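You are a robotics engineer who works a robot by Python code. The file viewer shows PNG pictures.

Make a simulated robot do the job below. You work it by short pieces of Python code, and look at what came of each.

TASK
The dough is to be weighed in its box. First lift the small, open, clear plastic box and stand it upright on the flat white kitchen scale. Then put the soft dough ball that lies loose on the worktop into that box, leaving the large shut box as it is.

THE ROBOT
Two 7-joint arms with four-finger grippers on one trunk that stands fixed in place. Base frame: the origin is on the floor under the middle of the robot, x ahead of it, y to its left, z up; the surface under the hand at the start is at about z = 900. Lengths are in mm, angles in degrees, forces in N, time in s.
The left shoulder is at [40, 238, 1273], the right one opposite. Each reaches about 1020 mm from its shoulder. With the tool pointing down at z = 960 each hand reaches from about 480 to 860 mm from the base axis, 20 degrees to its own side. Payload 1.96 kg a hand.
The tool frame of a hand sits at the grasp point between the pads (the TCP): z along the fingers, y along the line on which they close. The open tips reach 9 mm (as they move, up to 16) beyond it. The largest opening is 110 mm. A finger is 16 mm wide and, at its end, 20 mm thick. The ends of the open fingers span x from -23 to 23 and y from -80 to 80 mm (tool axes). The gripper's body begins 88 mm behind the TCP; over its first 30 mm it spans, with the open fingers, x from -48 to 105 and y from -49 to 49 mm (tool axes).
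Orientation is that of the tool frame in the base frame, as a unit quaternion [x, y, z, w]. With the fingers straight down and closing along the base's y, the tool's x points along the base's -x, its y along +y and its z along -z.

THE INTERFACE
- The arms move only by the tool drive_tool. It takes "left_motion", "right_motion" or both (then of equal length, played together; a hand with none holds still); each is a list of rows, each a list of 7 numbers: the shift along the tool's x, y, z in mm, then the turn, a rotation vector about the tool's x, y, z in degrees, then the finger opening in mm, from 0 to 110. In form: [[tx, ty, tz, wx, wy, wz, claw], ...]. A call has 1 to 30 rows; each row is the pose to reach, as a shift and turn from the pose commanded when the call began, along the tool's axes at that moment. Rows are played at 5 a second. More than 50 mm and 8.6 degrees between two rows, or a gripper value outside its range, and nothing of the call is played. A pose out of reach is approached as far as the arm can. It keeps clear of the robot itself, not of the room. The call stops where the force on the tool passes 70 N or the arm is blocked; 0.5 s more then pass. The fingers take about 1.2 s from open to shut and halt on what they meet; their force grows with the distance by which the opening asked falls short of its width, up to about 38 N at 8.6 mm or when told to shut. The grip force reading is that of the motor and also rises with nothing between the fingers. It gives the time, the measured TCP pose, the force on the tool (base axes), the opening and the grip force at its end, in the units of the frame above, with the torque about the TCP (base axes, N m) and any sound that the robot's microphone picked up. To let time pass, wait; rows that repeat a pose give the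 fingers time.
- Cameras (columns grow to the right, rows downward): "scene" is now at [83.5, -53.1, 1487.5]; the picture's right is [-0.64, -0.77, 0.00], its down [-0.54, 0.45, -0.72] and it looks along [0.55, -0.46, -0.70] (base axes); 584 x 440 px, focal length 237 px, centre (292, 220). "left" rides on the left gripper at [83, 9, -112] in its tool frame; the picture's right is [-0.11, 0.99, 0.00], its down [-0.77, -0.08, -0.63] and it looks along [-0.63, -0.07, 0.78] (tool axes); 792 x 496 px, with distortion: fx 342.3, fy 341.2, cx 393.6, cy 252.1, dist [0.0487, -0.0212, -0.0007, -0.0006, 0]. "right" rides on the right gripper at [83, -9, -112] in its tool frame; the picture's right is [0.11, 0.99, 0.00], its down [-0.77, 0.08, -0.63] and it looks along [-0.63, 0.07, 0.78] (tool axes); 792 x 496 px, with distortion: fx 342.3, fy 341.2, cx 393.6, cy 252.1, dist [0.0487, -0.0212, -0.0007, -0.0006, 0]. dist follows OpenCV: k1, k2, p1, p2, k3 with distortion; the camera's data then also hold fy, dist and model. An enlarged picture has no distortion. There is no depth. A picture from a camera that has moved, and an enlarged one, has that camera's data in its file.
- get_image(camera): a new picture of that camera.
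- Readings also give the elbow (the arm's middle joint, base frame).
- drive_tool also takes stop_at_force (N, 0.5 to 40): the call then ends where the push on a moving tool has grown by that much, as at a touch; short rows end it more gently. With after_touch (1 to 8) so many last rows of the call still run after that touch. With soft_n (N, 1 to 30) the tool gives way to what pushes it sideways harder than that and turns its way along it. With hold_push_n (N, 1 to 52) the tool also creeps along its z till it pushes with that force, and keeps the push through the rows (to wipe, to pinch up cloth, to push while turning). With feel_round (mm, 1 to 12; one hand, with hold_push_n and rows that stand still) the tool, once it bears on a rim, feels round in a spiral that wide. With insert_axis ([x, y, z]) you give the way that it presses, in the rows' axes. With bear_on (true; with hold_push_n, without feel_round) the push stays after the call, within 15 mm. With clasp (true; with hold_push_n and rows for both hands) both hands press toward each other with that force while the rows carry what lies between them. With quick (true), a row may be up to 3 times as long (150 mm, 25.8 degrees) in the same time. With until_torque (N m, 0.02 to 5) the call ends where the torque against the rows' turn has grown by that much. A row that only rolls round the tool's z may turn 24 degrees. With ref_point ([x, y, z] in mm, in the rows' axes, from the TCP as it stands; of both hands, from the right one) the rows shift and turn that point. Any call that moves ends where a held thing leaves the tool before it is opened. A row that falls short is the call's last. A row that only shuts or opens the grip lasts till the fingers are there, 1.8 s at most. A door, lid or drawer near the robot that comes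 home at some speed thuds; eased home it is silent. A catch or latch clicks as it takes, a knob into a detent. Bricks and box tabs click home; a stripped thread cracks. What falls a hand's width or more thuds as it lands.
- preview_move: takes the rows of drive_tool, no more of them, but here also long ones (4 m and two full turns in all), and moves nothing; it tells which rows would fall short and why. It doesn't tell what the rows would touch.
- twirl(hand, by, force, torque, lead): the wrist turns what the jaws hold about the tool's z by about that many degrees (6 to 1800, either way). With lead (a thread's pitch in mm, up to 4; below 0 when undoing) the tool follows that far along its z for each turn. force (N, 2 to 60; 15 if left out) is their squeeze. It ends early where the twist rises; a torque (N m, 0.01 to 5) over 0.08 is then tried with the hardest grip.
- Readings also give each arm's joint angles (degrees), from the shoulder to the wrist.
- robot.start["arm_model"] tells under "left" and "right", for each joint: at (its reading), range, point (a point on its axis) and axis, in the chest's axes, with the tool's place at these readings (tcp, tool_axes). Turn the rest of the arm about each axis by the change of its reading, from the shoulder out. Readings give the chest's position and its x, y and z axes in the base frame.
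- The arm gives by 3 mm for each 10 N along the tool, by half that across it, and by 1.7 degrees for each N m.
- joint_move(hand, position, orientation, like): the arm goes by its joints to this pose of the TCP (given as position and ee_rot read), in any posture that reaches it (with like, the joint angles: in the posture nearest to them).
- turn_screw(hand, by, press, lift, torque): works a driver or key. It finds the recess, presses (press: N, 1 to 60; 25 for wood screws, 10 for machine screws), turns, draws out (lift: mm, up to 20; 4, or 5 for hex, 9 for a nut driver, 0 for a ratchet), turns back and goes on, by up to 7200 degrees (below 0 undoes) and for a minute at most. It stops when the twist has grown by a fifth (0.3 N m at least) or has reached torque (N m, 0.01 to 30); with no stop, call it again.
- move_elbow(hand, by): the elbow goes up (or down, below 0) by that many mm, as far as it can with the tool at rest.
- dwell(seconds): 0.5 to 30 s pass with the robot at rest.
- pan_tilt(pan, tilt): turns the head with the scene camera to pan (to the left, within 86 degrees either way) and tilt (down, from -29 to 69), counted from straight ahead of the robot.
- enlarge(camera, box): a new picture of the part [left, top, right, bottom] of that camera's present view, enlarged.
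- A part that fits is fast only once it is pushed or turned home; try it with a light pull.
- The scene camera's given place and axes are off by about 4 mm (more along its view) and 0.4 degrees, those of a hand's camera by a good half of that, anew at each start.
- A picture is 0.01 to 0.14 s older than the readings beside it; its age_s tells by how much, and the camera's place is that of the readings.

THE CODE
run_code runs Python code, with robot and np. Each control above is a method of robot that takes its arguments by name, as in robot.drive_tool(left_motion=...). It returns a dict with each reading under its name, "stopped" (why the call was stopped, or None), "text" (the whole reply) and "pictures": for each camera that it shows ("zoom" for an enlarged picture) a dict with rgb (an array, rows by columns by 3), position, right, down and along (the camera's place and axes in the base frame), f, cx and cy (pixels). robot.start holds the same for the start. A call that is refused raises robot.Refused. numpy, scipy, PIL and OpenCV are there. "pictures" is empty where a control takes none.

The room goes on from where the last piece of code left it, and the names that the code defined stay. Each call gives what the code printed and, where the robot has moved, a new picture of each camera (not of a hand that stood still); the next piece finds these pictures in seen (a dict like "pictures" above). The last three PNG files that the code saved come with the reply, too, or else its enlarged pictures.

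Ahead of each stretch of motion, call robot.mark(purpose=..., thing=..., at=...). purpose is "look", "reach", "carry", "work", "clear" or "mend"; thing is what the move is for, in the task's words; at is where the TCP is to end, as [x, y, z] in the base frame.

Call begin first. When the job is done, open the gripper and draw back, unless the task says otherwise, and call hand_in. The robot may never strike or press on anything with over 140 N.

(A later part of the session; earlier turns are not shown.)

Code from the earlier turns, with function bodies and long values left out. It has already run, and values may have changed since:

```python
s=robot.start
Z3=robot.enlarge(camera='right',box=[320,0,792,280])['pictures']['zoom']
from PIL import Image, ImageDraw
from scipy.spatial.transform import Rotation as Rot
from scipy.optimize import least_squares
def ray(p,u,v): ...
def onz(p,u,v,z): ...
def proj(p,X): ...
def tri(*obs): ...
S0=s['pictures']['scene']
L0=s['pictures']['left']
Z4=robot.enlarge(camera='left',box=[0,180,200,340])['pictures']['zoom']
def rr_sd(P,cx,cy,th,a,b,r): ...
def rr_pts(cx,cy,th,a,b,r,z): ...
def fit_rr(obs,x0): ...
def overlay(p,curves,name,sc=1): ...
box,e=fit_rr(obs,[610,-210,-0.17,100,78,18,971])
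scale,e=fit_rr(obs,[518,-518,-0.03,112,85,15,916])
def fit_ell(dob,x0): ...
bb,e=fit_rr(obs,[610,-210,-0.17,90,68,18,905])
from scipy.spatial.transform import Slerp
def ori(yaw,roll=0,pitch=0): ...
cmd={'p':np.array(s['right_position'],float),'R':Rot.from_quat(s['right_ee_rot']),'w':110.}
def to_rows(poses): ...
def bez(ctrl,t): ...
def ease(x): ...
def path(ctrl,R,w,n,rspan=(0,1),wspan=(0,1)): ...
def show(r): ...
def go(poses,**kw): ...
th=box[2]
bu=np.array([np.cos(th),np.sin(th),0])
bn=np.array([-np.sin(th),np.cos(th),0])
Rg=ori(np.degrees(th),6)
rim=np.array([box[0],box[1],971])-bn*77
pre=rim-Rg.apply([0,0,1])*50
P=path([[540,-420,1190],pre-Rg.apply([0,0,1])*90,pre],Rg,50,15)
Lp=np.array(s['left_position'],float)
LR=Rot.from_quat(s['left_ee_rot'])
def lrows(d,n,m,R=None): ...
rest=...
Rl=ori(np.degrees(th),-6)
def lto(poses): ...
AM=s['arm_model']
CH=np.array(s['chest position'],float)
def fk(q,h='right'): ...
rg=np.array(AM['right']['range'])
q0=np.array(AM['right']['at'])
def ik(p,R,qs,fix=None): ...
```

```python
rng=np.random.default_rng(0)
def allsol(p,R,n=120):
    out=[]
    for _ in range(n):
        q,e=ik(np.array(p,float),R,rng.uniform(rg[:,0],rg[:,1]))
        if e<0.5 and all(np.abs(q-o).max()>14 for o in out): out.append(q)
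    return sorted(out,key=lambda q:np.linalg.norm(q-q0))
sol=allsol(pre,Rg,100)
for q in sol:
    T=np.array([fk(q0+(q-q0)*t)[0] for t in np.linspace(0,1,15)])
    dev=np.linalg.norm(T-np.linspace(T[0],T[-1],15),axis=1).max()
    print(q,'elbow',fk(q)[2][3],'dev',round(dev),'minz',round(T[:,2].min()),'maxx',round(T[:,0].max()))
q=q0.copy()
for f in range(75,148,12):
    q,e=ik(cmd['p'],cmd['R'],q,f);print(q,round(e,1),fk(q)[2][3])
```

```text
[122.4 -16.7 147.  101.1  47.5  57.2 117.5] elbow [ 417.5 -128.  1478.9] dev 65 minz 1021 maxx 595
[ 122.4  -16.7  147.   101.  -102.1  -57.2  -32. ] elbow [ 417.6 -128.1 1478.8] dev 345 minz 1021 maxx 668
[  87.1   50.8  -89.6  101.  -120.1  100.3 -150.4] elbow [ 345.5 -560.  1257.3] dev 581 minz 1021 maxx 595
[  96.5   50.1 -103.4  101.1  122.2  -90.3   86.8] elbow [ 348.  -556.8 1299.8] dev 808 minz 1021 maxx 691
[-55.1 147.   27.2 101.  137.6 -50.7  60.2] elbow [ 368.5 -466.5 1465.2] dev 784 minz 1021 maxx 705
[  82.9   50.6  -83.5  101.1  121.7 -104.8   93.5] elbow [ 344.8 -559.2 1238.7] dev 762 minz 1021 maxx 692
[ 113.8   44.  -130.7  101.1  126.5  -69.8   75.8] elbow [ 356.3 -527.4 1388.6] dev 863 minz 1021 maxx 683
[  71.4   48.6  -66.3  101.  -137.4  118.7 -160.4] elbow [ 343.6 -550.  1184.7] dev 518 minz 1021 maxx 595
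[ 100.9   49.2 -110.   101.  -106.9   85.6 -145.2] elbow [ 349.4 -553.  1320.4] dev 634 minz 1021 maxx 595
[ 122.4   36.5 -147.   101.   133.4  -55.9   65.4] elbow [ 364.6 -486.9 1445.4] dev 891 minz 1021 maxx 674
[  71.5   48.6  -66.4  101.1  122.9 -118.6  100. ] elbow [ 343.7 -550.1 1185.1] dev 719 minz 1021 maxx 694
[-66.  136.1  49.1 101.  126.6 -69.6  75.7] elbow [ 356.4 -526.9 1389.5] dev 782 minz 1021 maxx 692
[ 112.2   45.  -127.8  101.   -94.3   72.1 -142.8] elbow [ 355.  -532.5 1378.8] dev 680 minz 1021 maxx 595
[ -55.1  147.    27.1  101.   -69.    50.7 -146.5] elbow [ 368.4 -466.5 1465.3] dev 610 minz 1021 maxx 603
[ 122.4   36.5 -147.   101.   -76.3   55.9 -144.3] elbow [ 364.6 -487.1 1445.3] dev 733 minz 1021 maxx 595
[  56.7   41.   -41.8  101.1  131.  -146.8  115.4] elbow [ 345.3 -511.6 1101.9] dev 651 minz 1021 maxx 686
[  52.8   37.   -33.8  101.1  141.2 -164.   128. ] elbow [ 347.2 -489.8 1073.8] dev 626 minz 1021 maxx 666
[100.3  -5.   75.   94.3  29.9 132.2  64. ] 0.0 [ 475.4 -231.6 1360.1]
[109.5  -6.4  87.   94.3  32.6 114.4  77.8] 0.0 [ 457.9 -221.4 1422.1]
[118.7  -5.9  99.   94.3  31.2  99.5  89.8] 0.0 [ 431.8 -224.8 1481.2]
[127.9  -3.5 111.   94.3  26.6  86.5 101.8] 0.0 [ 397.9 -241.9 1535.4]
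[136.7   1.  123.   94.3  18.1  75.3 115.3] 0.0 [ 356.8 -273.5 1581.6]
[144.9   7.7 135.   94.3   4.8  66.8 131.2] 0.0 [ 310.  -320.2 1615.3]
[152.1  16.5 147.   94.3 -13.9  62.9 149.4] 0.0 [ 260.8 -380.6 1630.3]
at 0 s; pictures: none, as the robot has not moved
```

```python
print([onz(L0,u,v,900) for u,v in [(791,0),(791,120),(791,250),(600,0)]])
q=np.array([122.4,-16.7,147.,101.1,47.5,57.2,117.5])
for p,R,w in [(pre,Rg,0)]+rest+[([684,-386,915],ori(20),0),([684,-386,915],ori(-90),0)]:
    print(np.array(p))
    for f in (147,140,132,124,110):
        qq,e=ik(np.array(p,float),R,q,f);print('   ',qq,round(e,1),fk(qq)[2][3])
qpre,e=ik(pre,Rg,q,139)
for t in np.linspace(0,1,9):
    a,b,c=fk(q0+(qpre-q0)*t);print(a,b.apply([0,0,100]),'elbow',c[3],'wrist',c[5])
print(robot.preview_move(left_motion=lrows([0,120,0],6,6))['text'])
```

```text
[array([588. , 326.9, 900. ]), array([728.4, 336.8, 900. ]), array([967.4, 357.3, 900. ]), array([494.8, 165.3, 900. ])]
[ 594.6 -293.4 1020.7]
    [122.4 -16.7 147.  101.1  47.5  57.2 117.5] 0.0 [ 417.5 -128.  1478.9]
    [119.  -21.1 140.  101.1  51.5  64.7 111.6] 0.0 [ 420.6  -98.8 1454.1]
    [116.9 -23.  136.1 100.9  53.   69.  108.8] 1.3 [ 422.6  -86.2 1439.3]
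    [116.4 -23.  135.3 100.6  53.   70.1 108.1] 3.7 [ 424.   -86.5 1436.3]
    [115.4 -23.  133.8 100.   53.   72.1 107. ] 8.2 [ 426.5  -87.1 1430.7]
[ 595.9 -286.3  951.1]
    [114.7 -17.3 147.   99.4  56.4  53.6 114. ] 0.0 [ 440.7 -123.6 1426.1]
    [111.4 -21.6 140.   99.4  60.   61.3 109.2] 0.0 [ 440.2  -95.1 1401.6]
    [109.7 -23.  136.9  99.2  61.   64.8 107.4] 1.6 [ 440.4  -85.9 1390. ]
    [109.2 -23.  136.1  98.9  60.9  65.9 106.9] 4.0 [ 441.4  -86.2 1387. ]
    [108.3 -23.  134.6  98.3  60.8  68.  105.9] 8.4 [ 443.2  -86.8 1381.2]
[ 590 -300 1030]
    [123.6 -16.  147.  101.9  46.4  57.2 117.2] 0.0 [ 414.  -133.3 1487.8]
    [120.2 -20.4 140.  101.9  50.5  64.7 111.1] 0.0 [ 417.9 -103.4 1462.9]
    [117.5 -23.  135.  101.7  52.5  70.1 107.5] 1.0 [ 420.7  -86.6 1443.9]
    [117.  -23.  134.2 101.4  52.5  71.3 106.8] 3.4 [ 422.1  -86.9 1440.9]
    [116.  -23.  132.7 100.8  52.4  73.4 105.6] 7.9 [ 424.9  -87.5 1435. ]
[ 494 -590 1030]
    [132.4  24.7 147.   94.1  10.2  46.8 112.1] 0.0 [ 350.3 -439.6 1518. ]
    [127.7  18.9 140.   94.1  24.   52.4  98.7] 0.0 [ 381.7 -401.2 1504.5]
    [121.9  13.1 132.   94.1  35.2  60.9  86.5] 0.0 [ 413.2 -362.1 1478.8]
    [115.8   8.4 124.   94.1  42.6  70.7  77. ] 0.0 [ 439.  -329.6 1444.7]
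    [104.6   2.6 110.   94.1  49.7  89.3  64.2] 0.0 [ 469.7 -289.5 1372.4]
[ 494 -590  968]
    [123.9  24.3 147.   93.   22.7  43.6 103.7] 0.0 [ 384.7 -436.4 1470. ]
    [119.3  18.5 140.   93.   35.4  50.6  91.3] 0.0 [ 412.9 -398.9 1452.4]
    [113.6  12.9 132.   93.   45.1  60.4  80.7] 0.0 [ 439.5 -360.6 1422.9]
    [107.6   8.3 124.   93.   51.3  70.9  72.7] 0.0 [ 459.7 -328.7 1386.2]
    [ 96.6   2.6 110.   93.   57.4  90.   62.1] 0.0 [ 479.4 -289.4 1311.7]
[ 494 -590 1050]
    [135.   24.8 147.   94.1   6.5  48.5 114.3] 0.0 [ 339.  -439.7 1531.6]
    [130.3  18.9 140.   94.1  20.4  53.4 101. ] 0.0 [ 371.  -401.3 1519.5]
    [124.5  13.1 132.   94.1  31.9  61.5  88.5] 0.0 [ 403.6 -362.2 1495.2]
    [118.4   8.4 124.   94.1  39.6  71.   78.6] 0.0 [ 431.  -329.6 1462.2]
    [107.1   2.6 110.   94.1  47.2  89.2  65.1] 0.0 [ 464.9 -289.5 1391.3]
[ 684 -386 1050]
    [118.4  -4.9 147.   76.7  22.2  63.3 164. ] 0.0 [ 442.7 -218.2 1458.8]
    [115.8  -8.4 140.   76.7  29.2  67.9 157.7] 0.0 [ 448.3 -194.5 1441.8]
    [112.4 -11.8 132.   76.7  35.8  73.8 151.4] 0.0 [ 453.8 -171.2 1419.3]
    [108.7 -14.7 124.   76.7  41.   80.1 145.9] 0.0 [ 458.4 -152.2 1394.3]
    [101.5 -18.2 110.   76.7  47.9  91.9 137.8] 0.0 [ 464.1 -129.2 1347.1]
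[ 684 -386  915]
    [105.4  -4.3 147.   73.2  33.9  54.3 162.3] 0.0 [ 474.5 -222.4 1363. ]
    [102.9  -7.7 140.   73.2  41.1  59.3 156.5] 0.0 [ 476.3 -200.  1346.3]
    [ 99.7 -11.  132.   73.2  47.8  65.5 151.1] 0.0 [ 477.  -177.9 1324.4]
    [ 96.1 -13.7 124.   73.2  53.3  71.9 146.7] 0.0 [ 476.3 -159.7 1300.3]
    [ 89.2 -17.1 110.   73.2  60.7  83.5 140.6] 0.0 [ 472.3 -137.6 1255. ]
[ 684 -386  915]
    [105.4  -4.3 147.   73.2  33.9  54.3 102.3] 0.0 [ 474.5 -222.5 1363. ]
    [102.9  -7.7 140.   73.2  41.1  59.3  96.5] 0.0 [ 476.3 -200.  1346.3]
    [ 99.7 -11.  132.   73.2  47.8  65.5  91.1] 0.0 [ 477.  -177.9 1324.4]
    [ 96.1 -13.7 124.   73.2  53.3  71.9  86.7] 0.0 [ 476.3 -159.8 1300.3]
    [ 89.2 -17.1 110.   73.2  60.7  83.5  80.6] 0.0 [ 472.3 -137.6 1255. ]
[ 684 -386  915]
    [ 86.7 -18.9 104.3  82.6  69.8  90.9 172. ] 49.3 [ 468.2 -125.  1239.4]
    [ 84.5 -19.2 100.4  81.8  69.9  94.6 172. ] 46.0 [ 466.4 -123.1 1225.3]
    [ 82.  -19.4  96.   80.9  70.1  98.7 172. ] 42.2 [ 464.  -122.  1209.3]
    [ 79.5 -19.4  91.6  80.1  70.5 102.8 172. ] 38.4 [ 461.3 -121.9 1193.3]
    [ 75.1 -19.1  83.7  78.7  71.3 109.8 172. ] 31.8 [ 455.8 -124.4 1165.7]
[ 495.4 -562.7 1226.1] [   0.1   -0.2 -100. ] elbow [ 479.2 -237.4 1338.7] wrist [ 495.2 -562.3 1453.9]
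[ 498.9 -546.5 1195.5] [ -2.3   5.4 -99.8] elbow [ 476.3 -221.7 1354.3] wrist [ 504.1 -558.8 1422.9]
[ 506.7 -525.9 1164.9] [ -4.2   9.2 -99.5] elbow [ 472.2 -205.3 1369.5] wrist [ 516.3 -546.9 1391.5]
[ 518.3 -500.5 1135.1] [ -5.5  11.5 -99.2] elbow [ 467.  -188.2 1384.2] wrist [ 530.7 -526.6 1361. ]
[ 532.8 -469.7 1106.7] [ -5.9  12.5 -99. ] elbow [ 460.5 -170.5 1398.6] wrist [ 546.2 -498.2 1332.3]
[ 549.  -433.4 1080.6] [ -5.4  12.7 -99.1] elbow [ 452.7 -152.3 1412.4] wrist [ 561.2 -462.2 1306.2]
[ 565.6 -391.7 1057.3] [ -3.9  12.2 -99.2] elbow [ 443.5 -133.5 1425.7] wrist [ 574.4 -419.3 1283.2]
[ 581.3 -344.8 1037.2] [ -1.4  11.3 -99.4] elbow [ 433.  -114.4 1438.4] wrist [ 584.5 -370.5 1263.6]
[ 594.6 -293.4 1020.7] [  1.9  10.3 -99.5] elbow [ 421.   -95.  1450.4] wrist [ 590.3 -316.8 1247.3]
every row is in reach
at 0 s; pictures: scene
```

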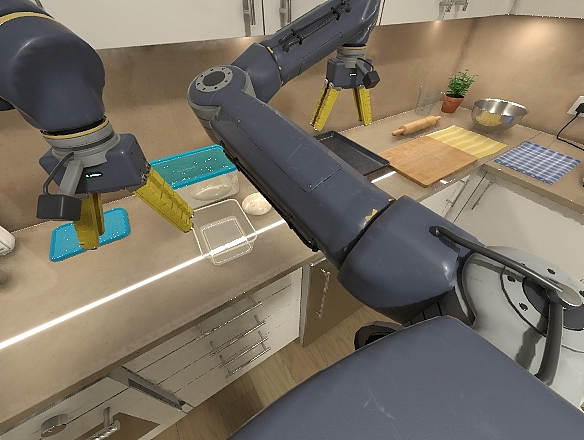

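```python
pre=rim-Rg.apply([0,0,1])*68
qpre,e=ik(pre,Rg,q,143);print(qpre,e)
robot.mark(purpose='clear',thing='left hand, to make room for reaching the small open box',at=[float(x) for x in Lp+[0,120,0]])
r=robot.drive_tool(left_motion=lrows([0,120,0],5,5));print(r['stopped'],r['left_position'],r['left_elbow'],r['left_force'])
if r['stopped'] is None:
    robot.mark(purpose='reach',thing='small open clear plastic box',at=[float(x) for x in rim+Rg.apply([0,0,18])])
    r=robot.joint_move(hand='right',position=[float(x) for x in pre],orientation=[float(x) for x in Rg.as_quat()],like=[float(x) for x in qpre])
    show(r)
    cmd.update(p=np.array(r['right_position'],float),R=Rot.from_quat(r['right_ee_rot']))
```

```text
[122.4 -19.1 143.  101.2  47.6  62.5 114.8] 4.173349522994706e-13
None [446.5, 82.6, 1206.9] [408.9, 426.7, 1432.0] [0.0, -0.5, -0.3]
Traceback (most recent call last):
  File "code12", line 8, in <module>
    r=robot.joint_move(hand='right',position=[float(x) for x in pre],orientation=[float(x) for x in Rg.as_quat()],like=[float(x) for x in qpre])
Refused: it found no way there; nothing moved
at 1 s; pictures: scene, left
```

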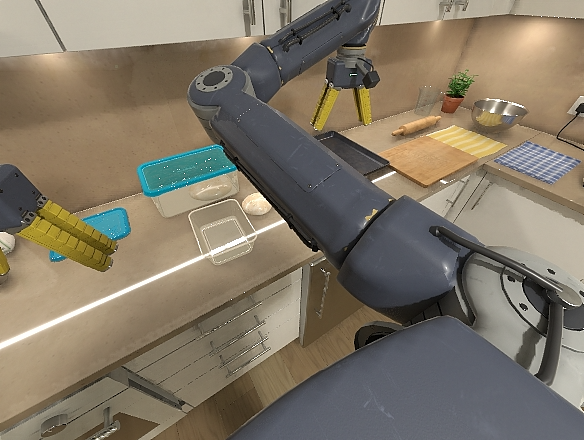

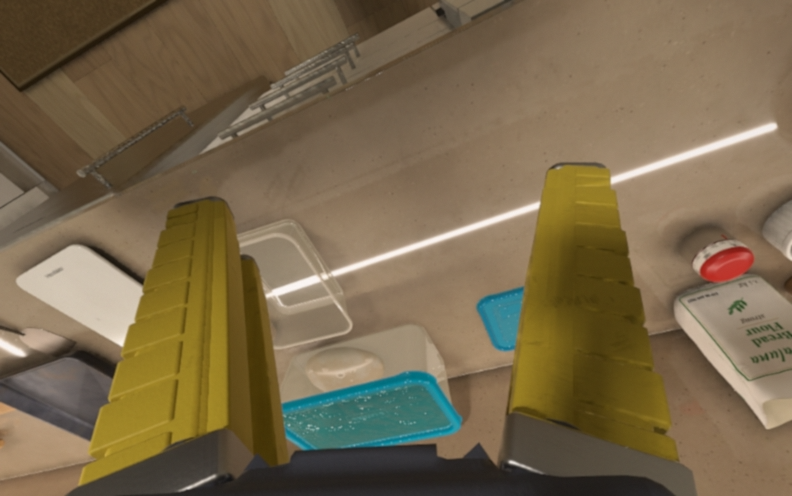

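```python
L1=seen['left'];S1=seen['scene']
tests={
'a':path([[540,-420,1190],pre-Rg.apply([0,0,1])*90,pre],Rg,50,15),
'straight':path([pre],Rg,50,14),
'high':path([[560,-380,1250],pre+[0,0,180],pre],Rg,50,16),
'low':path([[560,-520,1060],pre+[0,-80,10],pre],Rg,50,16),
'far':path([[660,-480,1120],pre+[50,-30,50],pre],Rg,50,16),
'near':path([[430,-400,1200],pre+[-100,0,100],pre],Rg,50,16),
'one':[(pre,Rg,50)]}
for k,Pk in tests.items():
    print(k,robot.preview_move(right_motion=to_rows(Pk+rest))['text'])
```

```text
a right hand would fall short: row 9, 10, 11, 12, 13, 14, 15, 16, 17, 18 (row 9: joint 2, 6 at its end (1 is at the shoulder); short by 13.0 mm and 0.0 degrees; another posture of the arm reaches the last pose)
straight right hand would fall short: row 10, 11, 12, 13, 14, 15, 16, 17 (row 10: the arm would meet the robot's body; short by 31.0 mm and 1.0 degrees; another posture of the arm reaches the last pose)
high right hand would fall short: row 9, 10, 11, 12, 13, 14, 15, 16, 17, 18, 19 (row 9: joint 2, 6 at its end (1 is at the shoulder); short by 38.0 mm and 1.0 degrees; another posture of the arm reaches the last pose)
low right hand would fall short: row 12, 13, 14, 15, 16, 17, 18, 19 (row 12: the arm would meet the robot's body; short by 9.0 mm and 0.0 degrees; another posture of the arm reaches the last pose)
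far right hand would fall short: row 12, 13, 14, 15, 16, 17, 18, 19 (row 12: the arm would meet the robot's body; short by 18.0 mm and 1.0 degrees; another posture of the arm reaches the last pose)
near right hand would fall short: row 8, 9, 10, 11, 12, 13, 14, 15, 16, 17, 18, 19 (row 8: joint 2, 6 at its end (1 is at the shoulder); short by 12.0 mm and 0.0 degrees; another posture of the arm reaches the last pose)
one every row is in reach
at 1 s; pictures: scene
```

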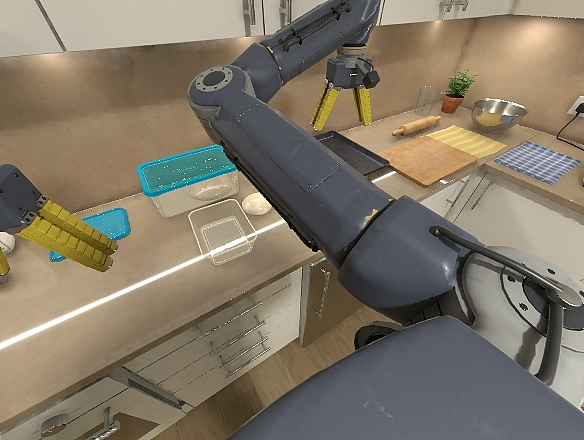

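```python
def lin(p,R,w,n):
    sl=Slerp([0,1],Rot.concatenate([cmd['R'],R]))
    return [(cmd['p']+(np.array(p)-cmd['p'])*k/n,sl(k/n),cmd['w']+(w-cmd['w'])*k/n) for k in range(1,n+1)]
for n in (8,9,10,12,14,18,22):
    print(n,robot.preview_move(right_motion=to_rows(lin(pre,Rg,50,n)+rest))['text'])
for n in (10,14,18):
    Pj=[(*fk(q0+(qpre-q0)*k/n)[:2],110-60*k/n) for k in range(1,n+1)]
    print('j',n,robot.preview_move(right_motion=to_rows(Pj+rest))['text'])
```

```text
8 right hand would fall short: row 6, 7, 8, 9, 10, 11 (row 6: the arm would meet the robot's body; short by 17.0 mm and 1.0 degrees; another posture of the arm reaches the last pose)
9 right hand would fall short: row 7, 8, 9, 10, 11, 12 (row 7: the arm would meet the robot's body; short by 27.0 mm and 1.0 degrees; another posture of the arm reaches the last pose)
10 right hand would fall short: row 8, 9, 10, 11, 12, 13 (row 8: the arm would meet the robot's body; short by 34.0 mm and 2.0 degrees; another posture of the arm reaches the last pose)
12 right hand would fall short: row 9, 10, 11, 12, 13, 14, 15 (row 9: the arm would meet the robot's body; short by 18.0 mm and 1.0 degrees; another posture of the arm reaches the last pose)
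14 right hand would fall short: row 11, 12, 13, 14, 15, 16, 17 (row 11: joint 2, 6 at its end (1 is at the shoulder); short by 23.0 mm and 1.0 degrees; another posture of the arm reaches the last pose)
18 right hand would fall short: row 13, 14, 15, 16, 17, 18, 19, 20, 21 (row 13: the arm would meet the robot's body; short by 8.0 mm and 0.0 degrees; another posture of the arm reaches the last pose)
22 right hand would fall short: row 16, 17, 18, 19, 20, 21, 22, 23, 24, 25 (row 16: the arm would meet the robot's body; short by 10.0 mm and 0.0 degrees; another posture of the arm reaches the last pose)
j 10 right hand would fall short: row 9, 10, 11, 12, 13 (row 9: the arm would meet the robot's body; short by 37.0 mm and 2.0 degrees; another posture of the arm reaches the last pose)
j 14 right hand would fall short: row 12, 13, 14, 15, 16, 17 (row 12: the arm would meet the robot's body; short by 19.0 mm and 1.0 degrees; another posture of the arm reaches the last pose)
j 18 right hand would fall short: row 16, 17, 18, 19, 20, 21 (row 16: joint 2 at its end (1 is at the shoulder); short by 23.0 mm and 1.0 degrees; another posture of the arm reaches the last pose)
at 1 s; pictures: scene
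```

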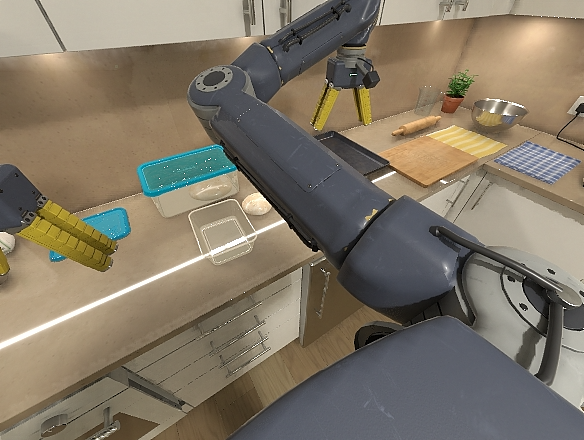

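```python
mid=np.array([572.,-368,1085]);Rm=ori(-13,5)
qmid,e=ik(mid,Rm,qpre,138);print(qmid,e,fk(qmid)[2][3])
robot.mark(purpose='reach',thing='small open clear plastic box',at=[float(x) for x in rim+Rg.apply([0,0,18])])
r=robot.joint_move(hand='right',position=[float(x) for x in mid],orientation=[float(x) for x in Rm.as_quat()],like=[float(x) for x in qmid])
show(r)
cmd.update(p=np.array(r['right_position'],float),R=Rot.from_quat(r['right_ee_rot']))
P=path([pre-Rg.apply([0,0,1])*20,rim-Rg.apply([0,0,1])*45],Rg,50,7)
print(robot.preview_move(right_motion=to_rows(P+rest))['text'])
```

```text
[126.2 -13.7 138.  102.5  41.4  65.2 112.1] 1.6240970435779208e-13 [ 406.3 -154.7 1509.4]
stopped None
  clock 4.1
  right_position [572.4, -367.7, 1084.0]
  right_ee_rot [0.115, 0.993, 0.041, 0.002]
  right_force [0.5, 0.3, 0.1]
  right_wrist_torque [0.03, 0.0, -0.01]
  right_width 109.9
  right_finger_force 0.0
  right_joint angles [124.7, -15.1, 135.8, 102.2, 42.4, 67.6, 110.7]
  right_elbow [411.7, -143.2, 1499.8]
every row is in reach
at 4 s; pictures: scene, right
```

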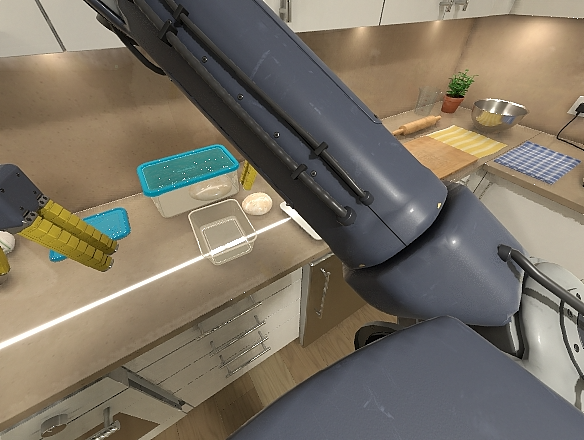

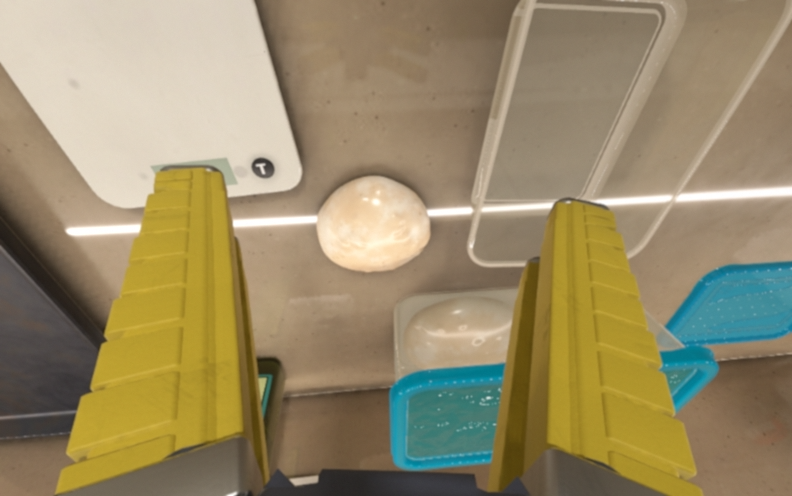

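```python
R2=seen['right'];S2=seen['scene']
E1=robot.enlarge(camera='right',box=[280,165,470,285])['pictures']['zoom']
E2=robot.enlarge(camera='right',box=[400,0,792,290])['pictures']['zoom']
E3=robot.enlarge(camera='scene',box=[215,175,315,250])['pictures']['zoom']
Image.fromarray(E1['rgb']).save('a.png')
overlay(E2,[rr_pts(*box),rr_pts(*bb)],'b.png',2)
Image.fromarray(E3['rgb']).save('c.png')
print('T',tri((R2,263,168),(Z3,298,226)))
```

```text
T (array([ 600.5, -465.9,  926.1]), array([2., 2.]))
at 4 s; pictures: a.png, b.png, c.png
```

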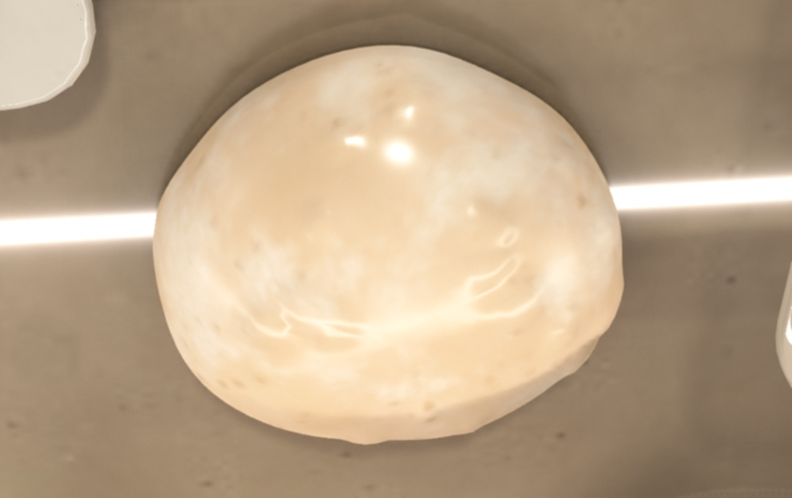

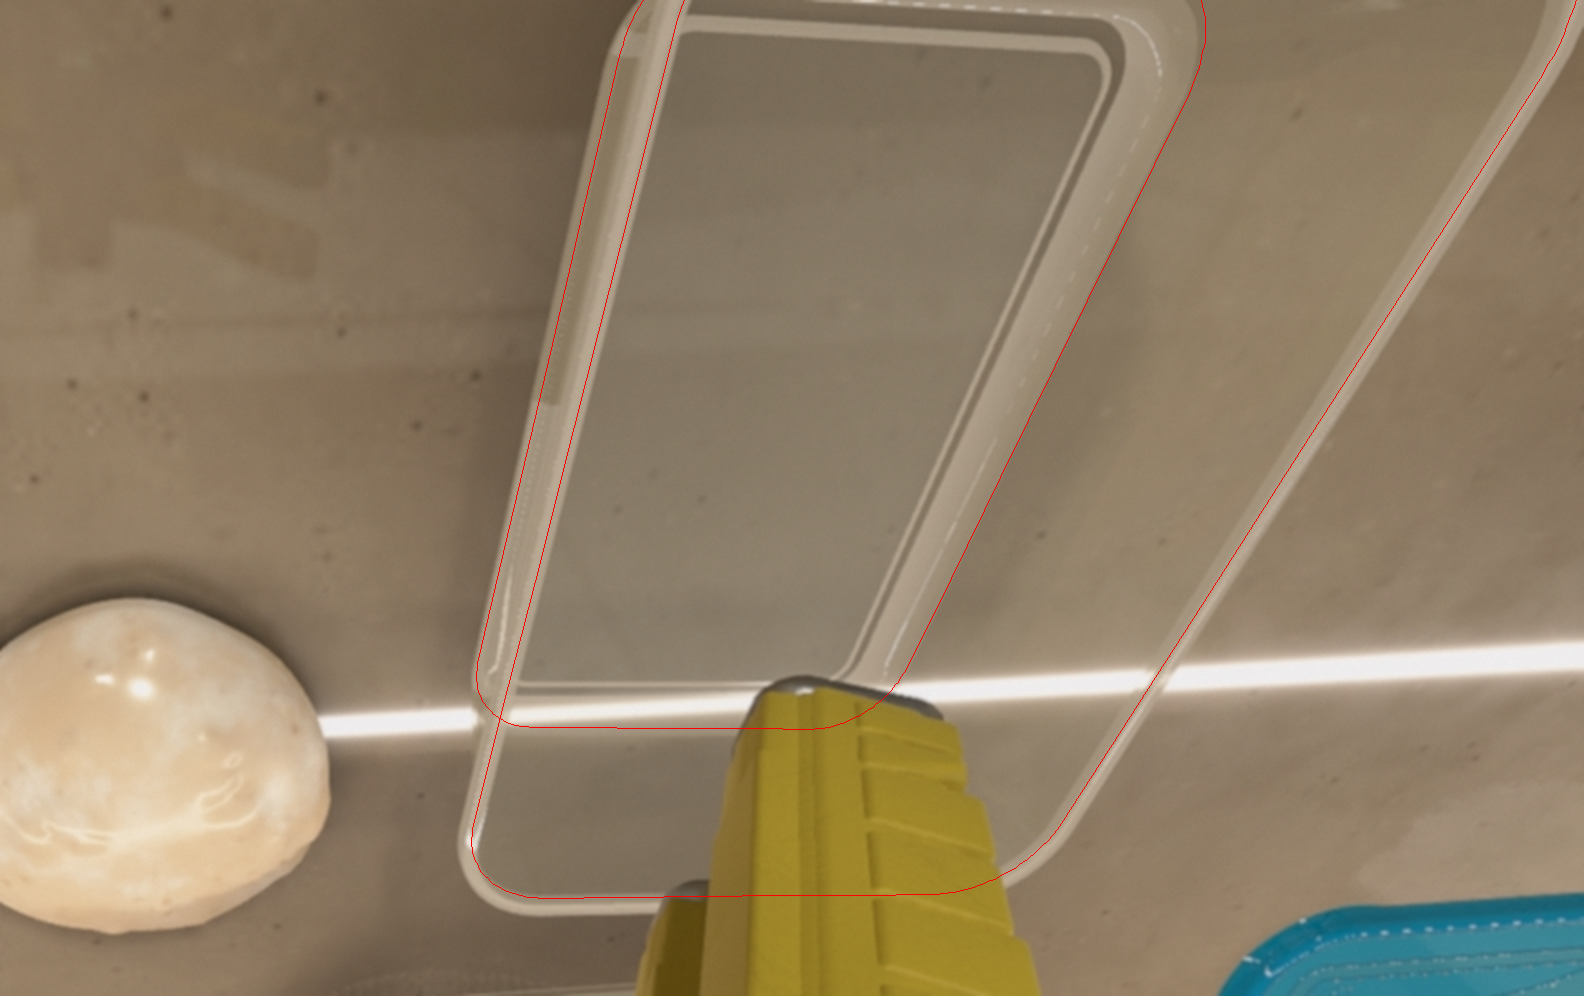

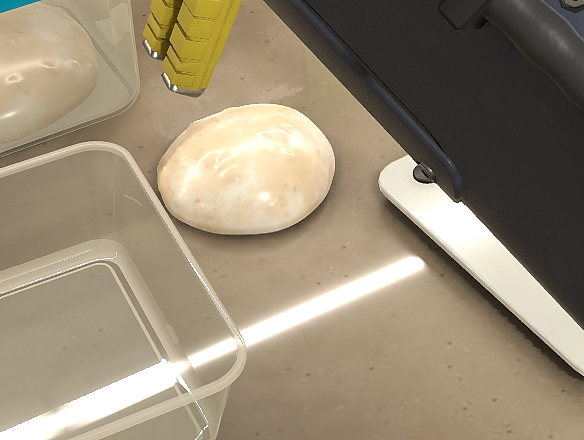

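```python
Rg=ori(np.degrees(th),12);zg=Rg.apply([0,0,1])
rim=np.array([box[0],box[1],971])-bn*79
grasp=rim+zg*18
P=path([rim-zg*105,rim-zg*75,grasp],Rg,46,12,rspan=(0,0.6),wspan=(0,0.55))
for p,R,w in P: print(p,round(w),np.round(Rg.inv().apply(p-rim),1))
pv=robot.preview_move(right_motion=to_rows(P))['text'];print(pv)
if pv.startswith('every'):
    robot.mark(purpose='reach',thing='small open clear plastic box',at=[float(x) for x in grasp])
    r=go(P)
```

```text
[ 573.4 -364.6 1083.4] 108 [   7.9  -52.  -126. ]
[ 576.3 -356.1 1081.4] 101 [   6.7  -43.7 -122.1]
[ 580.5 -343.5 1077. ] 92 [   4.8  -31.8 -115.2]
[ 585.1 -329.1 1068.5] 80 [   2.9  -18.9 -103.7]
[ 589.  -316.3 1054. ] 66 [  1.4  -8.9 -86.8]
[ 591.6 -307.1 1035.4] 52 [  0.5  -3.5 -66.5]
[ 593.1 -300.7 1015.5] 46 [  0.2  -1.2 -45.7]
[ 594.1 -295.9  996.3] 46 [  0.   -0.3 -25.9]
[ 594.9 -292.1  979.3] 46 [ 0.  -0.1 -8.5]
[ 595.4 -289.2  965.7] 46 [ 0.  -0.   5.5]
[ 595.8 -287.3  956.7] 46 [ 0.  -0.  14.7]
[ 595.9 -286.6  953.4] 46 [ 0. -0. 18.]
every row is in reach
stopped None
  clock 7.1
  right_position [596.1, -286.0, 956.1]
  right_ee_rot [0.09, 0.99, 0.104, 0.013]
  right_force [0.6, -0.8, -0.9]
  right_wrist_torque [0.01, 0.03, 0.0]
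  right_width 47.3
  right_finger_force 3.8
  right_joint angles [113.9, -16.0, 144.8, 99.7, 60.0, 60.8, 105.6]
  right_elbow [444.0, -136.8, 1423.4]
at 7 s; pictures: scene, right
```

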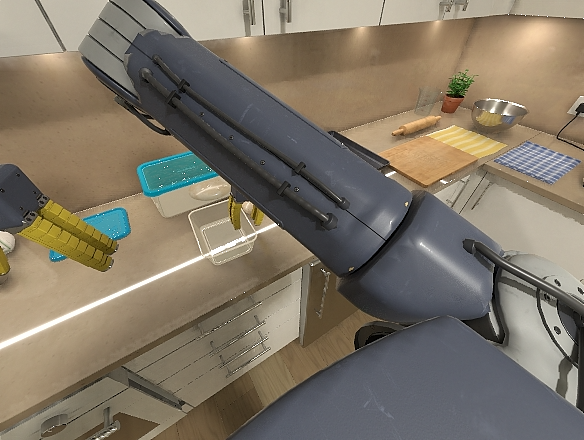

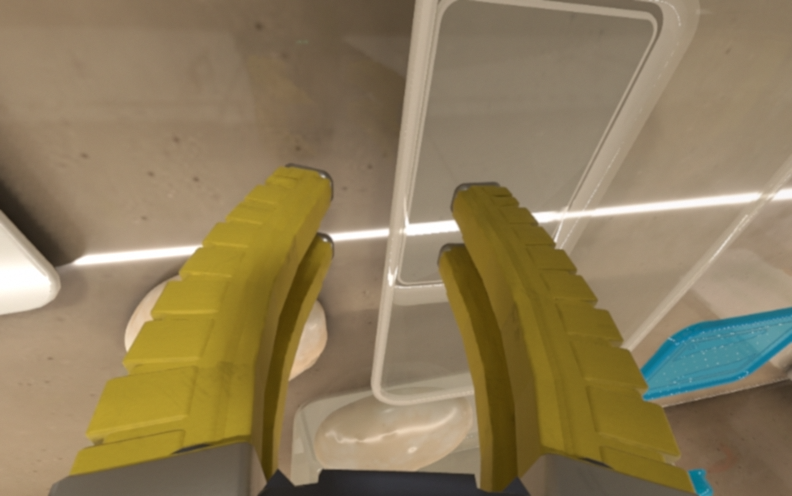

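```python
R3=seen['right'];S3=seen['scene']
r=go([(cmd['p'],cmd['R'],0)])
G1=robot.enlarge(camera='scene',box=[180,185,290,270])['pictures']['zoom']
overlay(G1,[rr_pts(*box),rr_pts(*bb)],'a.png',2)
overlay(robot.get_image(camera='right')['pictures']['right'],[rr_pts(*box),rr_pts(*bb)],'b.png',1)
```

```text
stopped None
  clock 8.3
  right_position [596.3, -286.2, 956.3]
  right_ee_rot [0.09, 0.99, 0.104, 0.013]
  right_force [0.3, -0.1, 2.3]
  right_wrist_torque [0.0, -0.02, 0.02]
  right_width 0.4
  right_finger_force 34.0
  right_joint angles [114.0, -16.0, 144.7, 99.7, 60.0, 60.9, 105.6]
  right_elbow [441.8, -135.4, 1424.1]
at 8 s; pictures: scene, right, a.png, b.png
```

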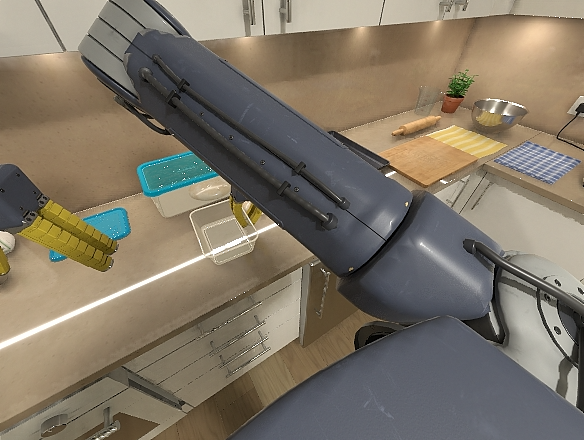

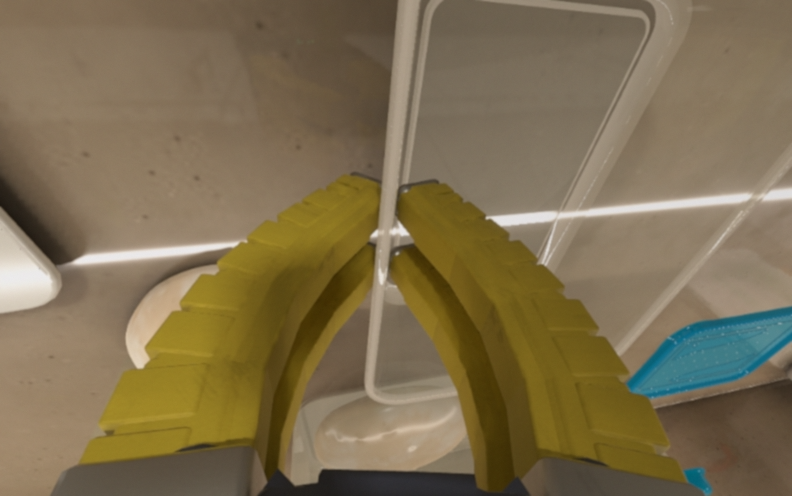

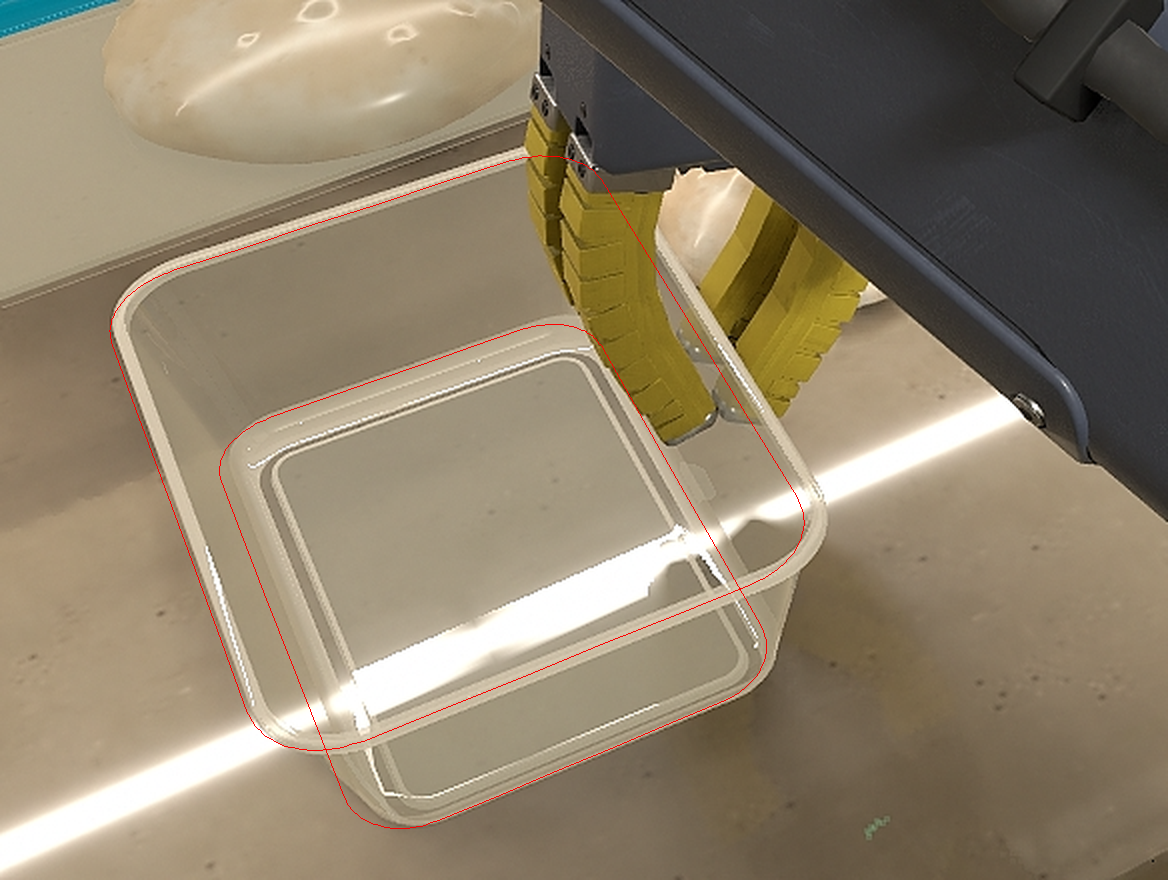

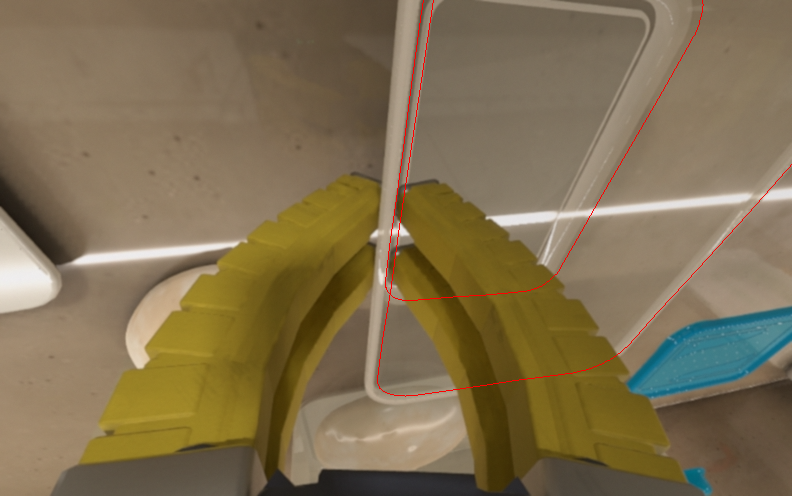

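```python
R4=seen['right'];pg=np.array(r['right_position']);Rgm=Rot.from_quat(r['right_ee_rot'])
box2=box.copy();box2[:2]-=5*bn[:2]
robot.mark(purpose='carry',thing='small open clear plastic box',at=[497.,-585.,974.])
P=path([cmd['p']+[0,0,50],cmd['p']+[-12,-10,80]],Rg,0,7)
r=go(P)
def held(C,r):
    return np.array(r['right_position'])+(Rot.from_quat(r['right_ee_rot'])*Rgm.inv()).apply(C-pg)
G2=robot.enlarge(camera='scene',box=[170,150,300,260])['pictures']['zoom']
overlay(G2,[held(rr_pts(*box2),r),held(rr_pts(*np.r_[box2[:2],bb[2:]]),r)],'a.png',2)
```

```text
stopped None
  clock 10.1
  right_position [585.1, -295.5, 1034.1]
  right_ee_rot [0.089, 0.99, 0.107, 0.012]
  right_force [0.1, -0.5, -0.6]
  right_wrist_torque [-0.05, 0.04, 0.03]
  right_width 0.0
  right_finger_force 34.0
  right_joint angles [122.3, -16.5, 142.7, 103.5, 52.1, 66.4, 106.0]
  right_elbow [415.4, -131.3, 1481.1]
at 10 s; pictures: scene, right, a.png
```

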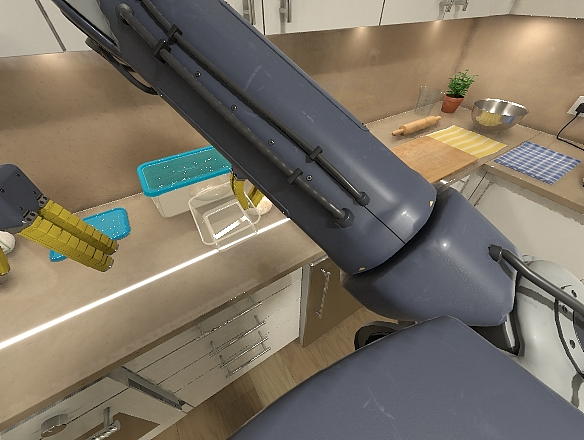

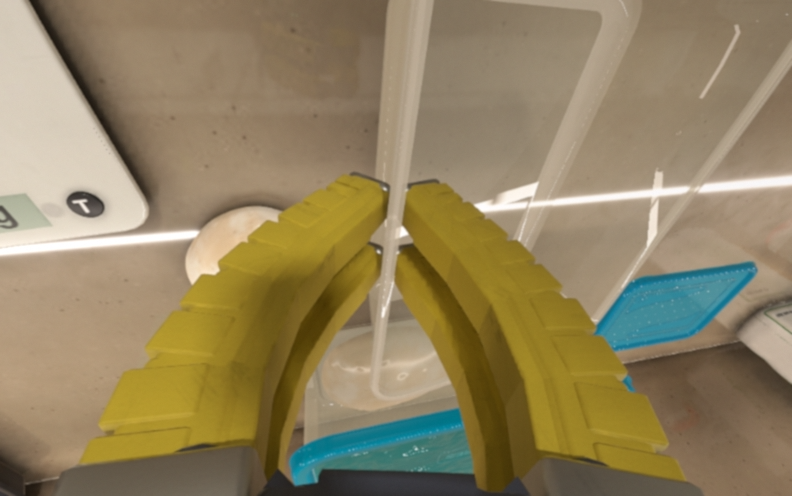

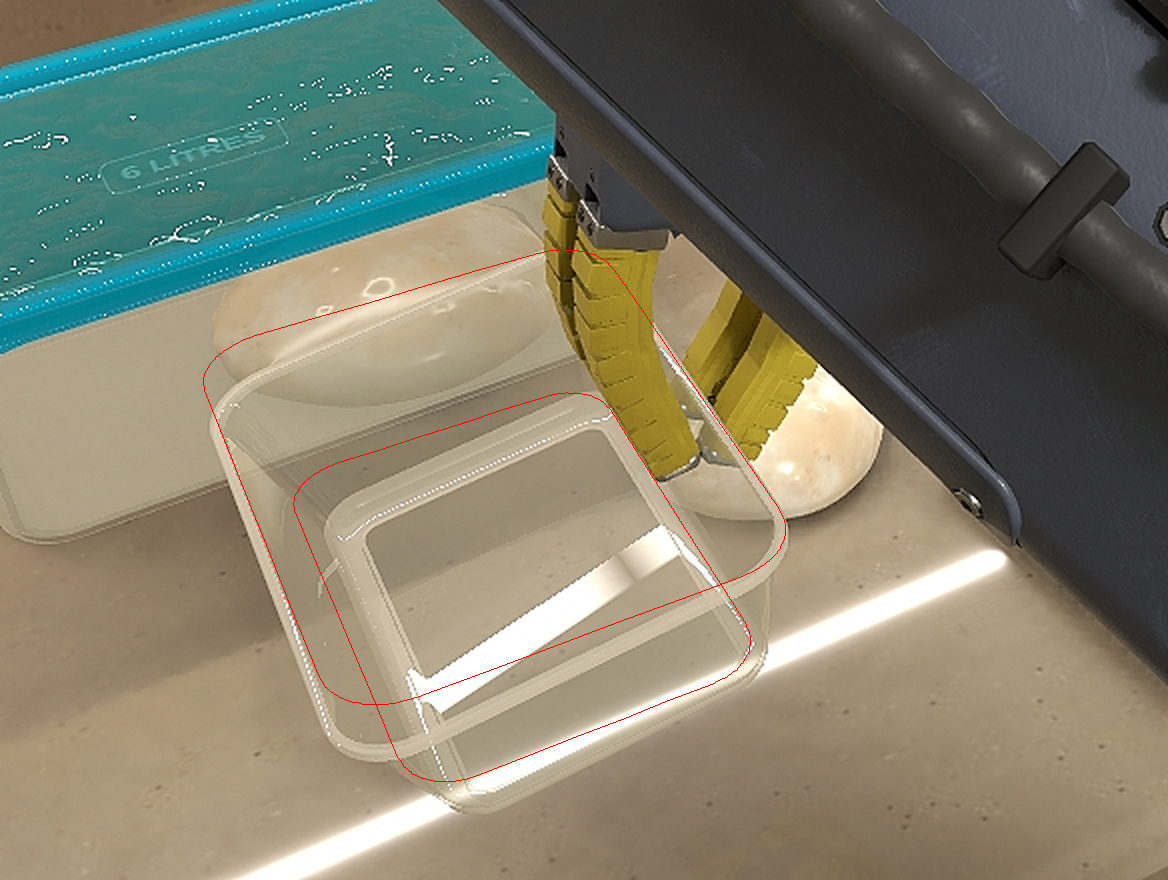

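```python
R5=seen['right'];r5=r
from scipy.spatial import cKDTree
def dense(C): return np.vstack([np.linspace(a,b,12)[:-1] for a,b in zip(C[:-1],C[1:])])
def drooped(C,x):
    piv=pg+Rgm.apply([0,0,8])
    return piv+Rot.from_rotvec(np.radians(x[0])*bu+np.radians(x[1])*bn).apply(C-piv)+bn*x[2]+[0,0,x[3]]
ob=[(G2,np.array([(218,420),(260,375),(400,315),(520,262),(245,510),(300,665),(345,750),(400,750),(550,680),(700,612),(775,555),(750,470)])/2),(R5,np.array([(418,5),(405,120),(388,300),(377,380),(400,396),(785,50),(700,175),(610,305)]))]
def res(x):
    C=held(drooped(dense(rr_pts(*box2)),x),r5)
    return np.concatenate([cKDTree(proj(p,dense(C))).query(l)[0] for p,l in ob]+[0.3*np.array(x[2:])])
o=least_squares(res,[-8,0,0,0],diff_step=None,loss='soft_l1');print(o.x,o.fun)
dr=o.x
print('T',tri((R2,263,168),(Z3,298,226),(R5,85,204)))
overlay(G2,[held(drooped(rr_pts(*box2),dr),r5),held(drooped(rr_pts(*np.r_[box2[:2],bb[2:]]),dr),r5)],'a.png',2)
obs=[(Z3,[(27,5),(60,105),(90,195),(115,275),(138,297),(200,284),(270,264),(320,249),(339,225),(335,130),(329,10)]),
(Z4,[(221,228),(232,209),(300,169),(380,119),(420,99),(235,256),(300,300),(380,352),(450,398)]),
(R2,[(5,70),(55,140),(100,197),(125,208),(250,195),(290,189),(301,172),(280,85),(258,10)]),
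(R5,[(40,5),(90,100),(135,182),(147,212),(130,231),(70,239),(10,246)]),
(E3,[(379,178),(390,162),(405,156),(390,197),(450,252),(520,315),(575,364)])]
scale,e=fit_rr(obs,scale);print(scale,np.degrees(scale[2]),e)
```

```text
[-8.4 -1.7 -0.6 -1.6] [ 0.3  0.   0.3  0.2  1.3  4.5  2.2  3.6  3.7  1.   1.1  3.7  2.1  1.4
  3.2  1.9  0.6  1.2  0.4  1.4 -0.2 -0.5]
T (array([ 600.9, -465.9,  925.1]), array([2. , 1.9, 0.3]))
[ 514.  -516.7   -0.   110.5   84.3   22.8  918.9] -2.490725978980736 [ 0.6 -0.3 -1.3 -1.1 -0.6 -0.2 -1.7 -1.6  0.6  0.8  1.1 -1.3  0.1 -0.4
  0.1  3.7  0.4  0.  -1.4 -2.4  5.9  5.7  6.2  5.7  2.6  1.7 -0.8 -0.2
 -1.   3.1  1.4 -0.3 -0.6  1.2  1.1  0.3 -1.2 -1.3 -2.4 -0.6 -0.2 -0.3
 -0.3]
at 10 s; pictures: a.png
```

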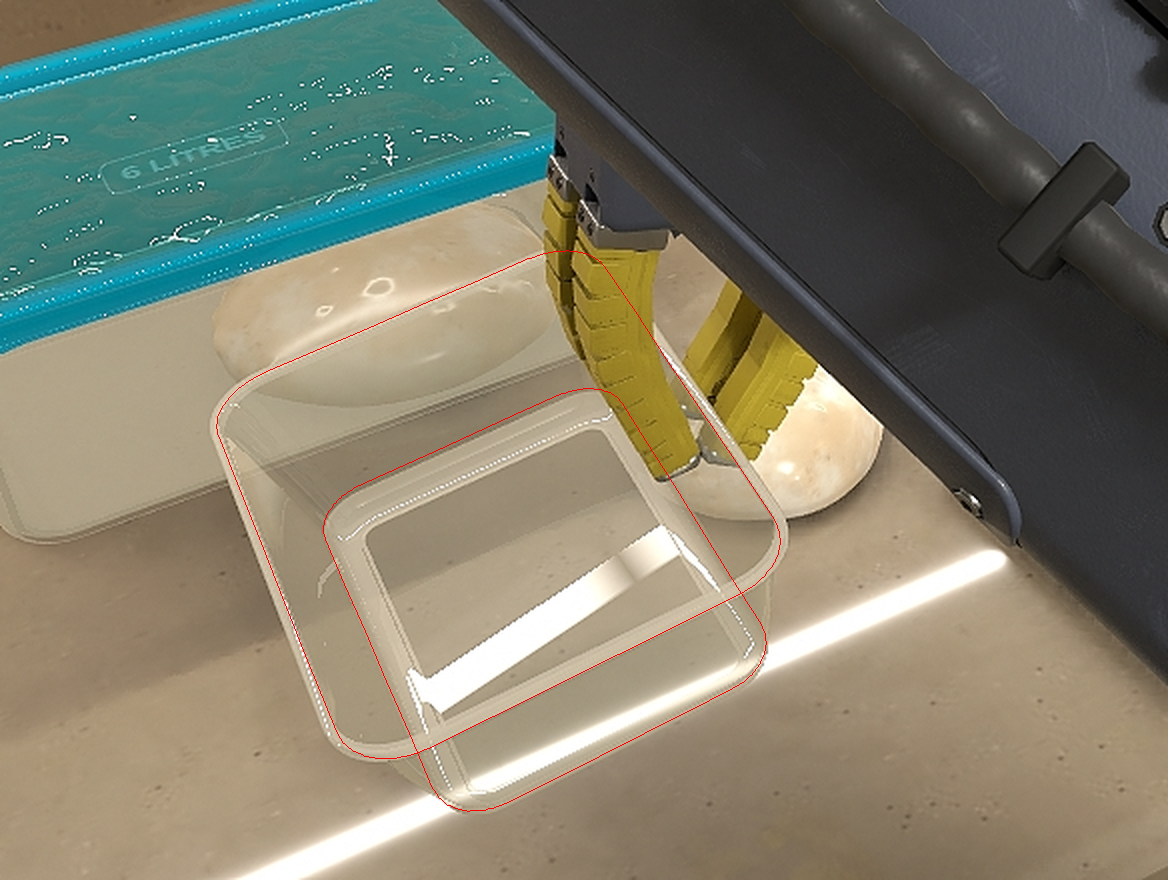

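```python
Rp=ori(-2.5,19.5)
place=np.array([500.,-586.5,977.])
P=path([[530,-360,1045],[500,-560,1060],place+[0,0,75],place+[0,0,18]],Rp,0,16,rspan=(0,0.6))
pv=robot.preview_move(right_motion=to_rows(P+[(place-[0,0,8],Rp,0)]))['text'];print(pv)
if pv.startswith('every'):
    robot.mark(purpose='carry',thing='small open clear plastic box',at=[float(x) for x in place])
    r=go(P)
    R6=robot.get_image(camera='right')['pictures']['right']
    cur=[held(drooped(rr_pts(*box2),dr),r),held(drooped(rr_pts(*np.r_[box2[:2],bb[2:]]),dr),r),rr_pts(*scale)]
    overlay(R6,cur,'a.png',1)
    H1=robot.enlarge(camera='left',box=[0,220,170,350])['pictures']['zoom']
    overlay(H1,cur,'b.png',1)
```

```text
every row is in reach
stopped None
  clock 13.5
  right_position [500.3, -587.1, 993.8]
  right_ee_rot [0.018, 0.985, 0.172, 0.008]
  right_force [-0.1, 0.7, -0.3]
  right_wrist_torque [-0.01, 0.01, 0.01]
  right_width 0.0
  right_finger_force 33.9
  right_joint angles [112.3, 17.0, 128.7, 85.1, 37.3, 83.3, 73.6]
  right_elbow [431.5, -391.8, 1409.3]
at 14 s; pictures: scene, right, a.png, b.png
```

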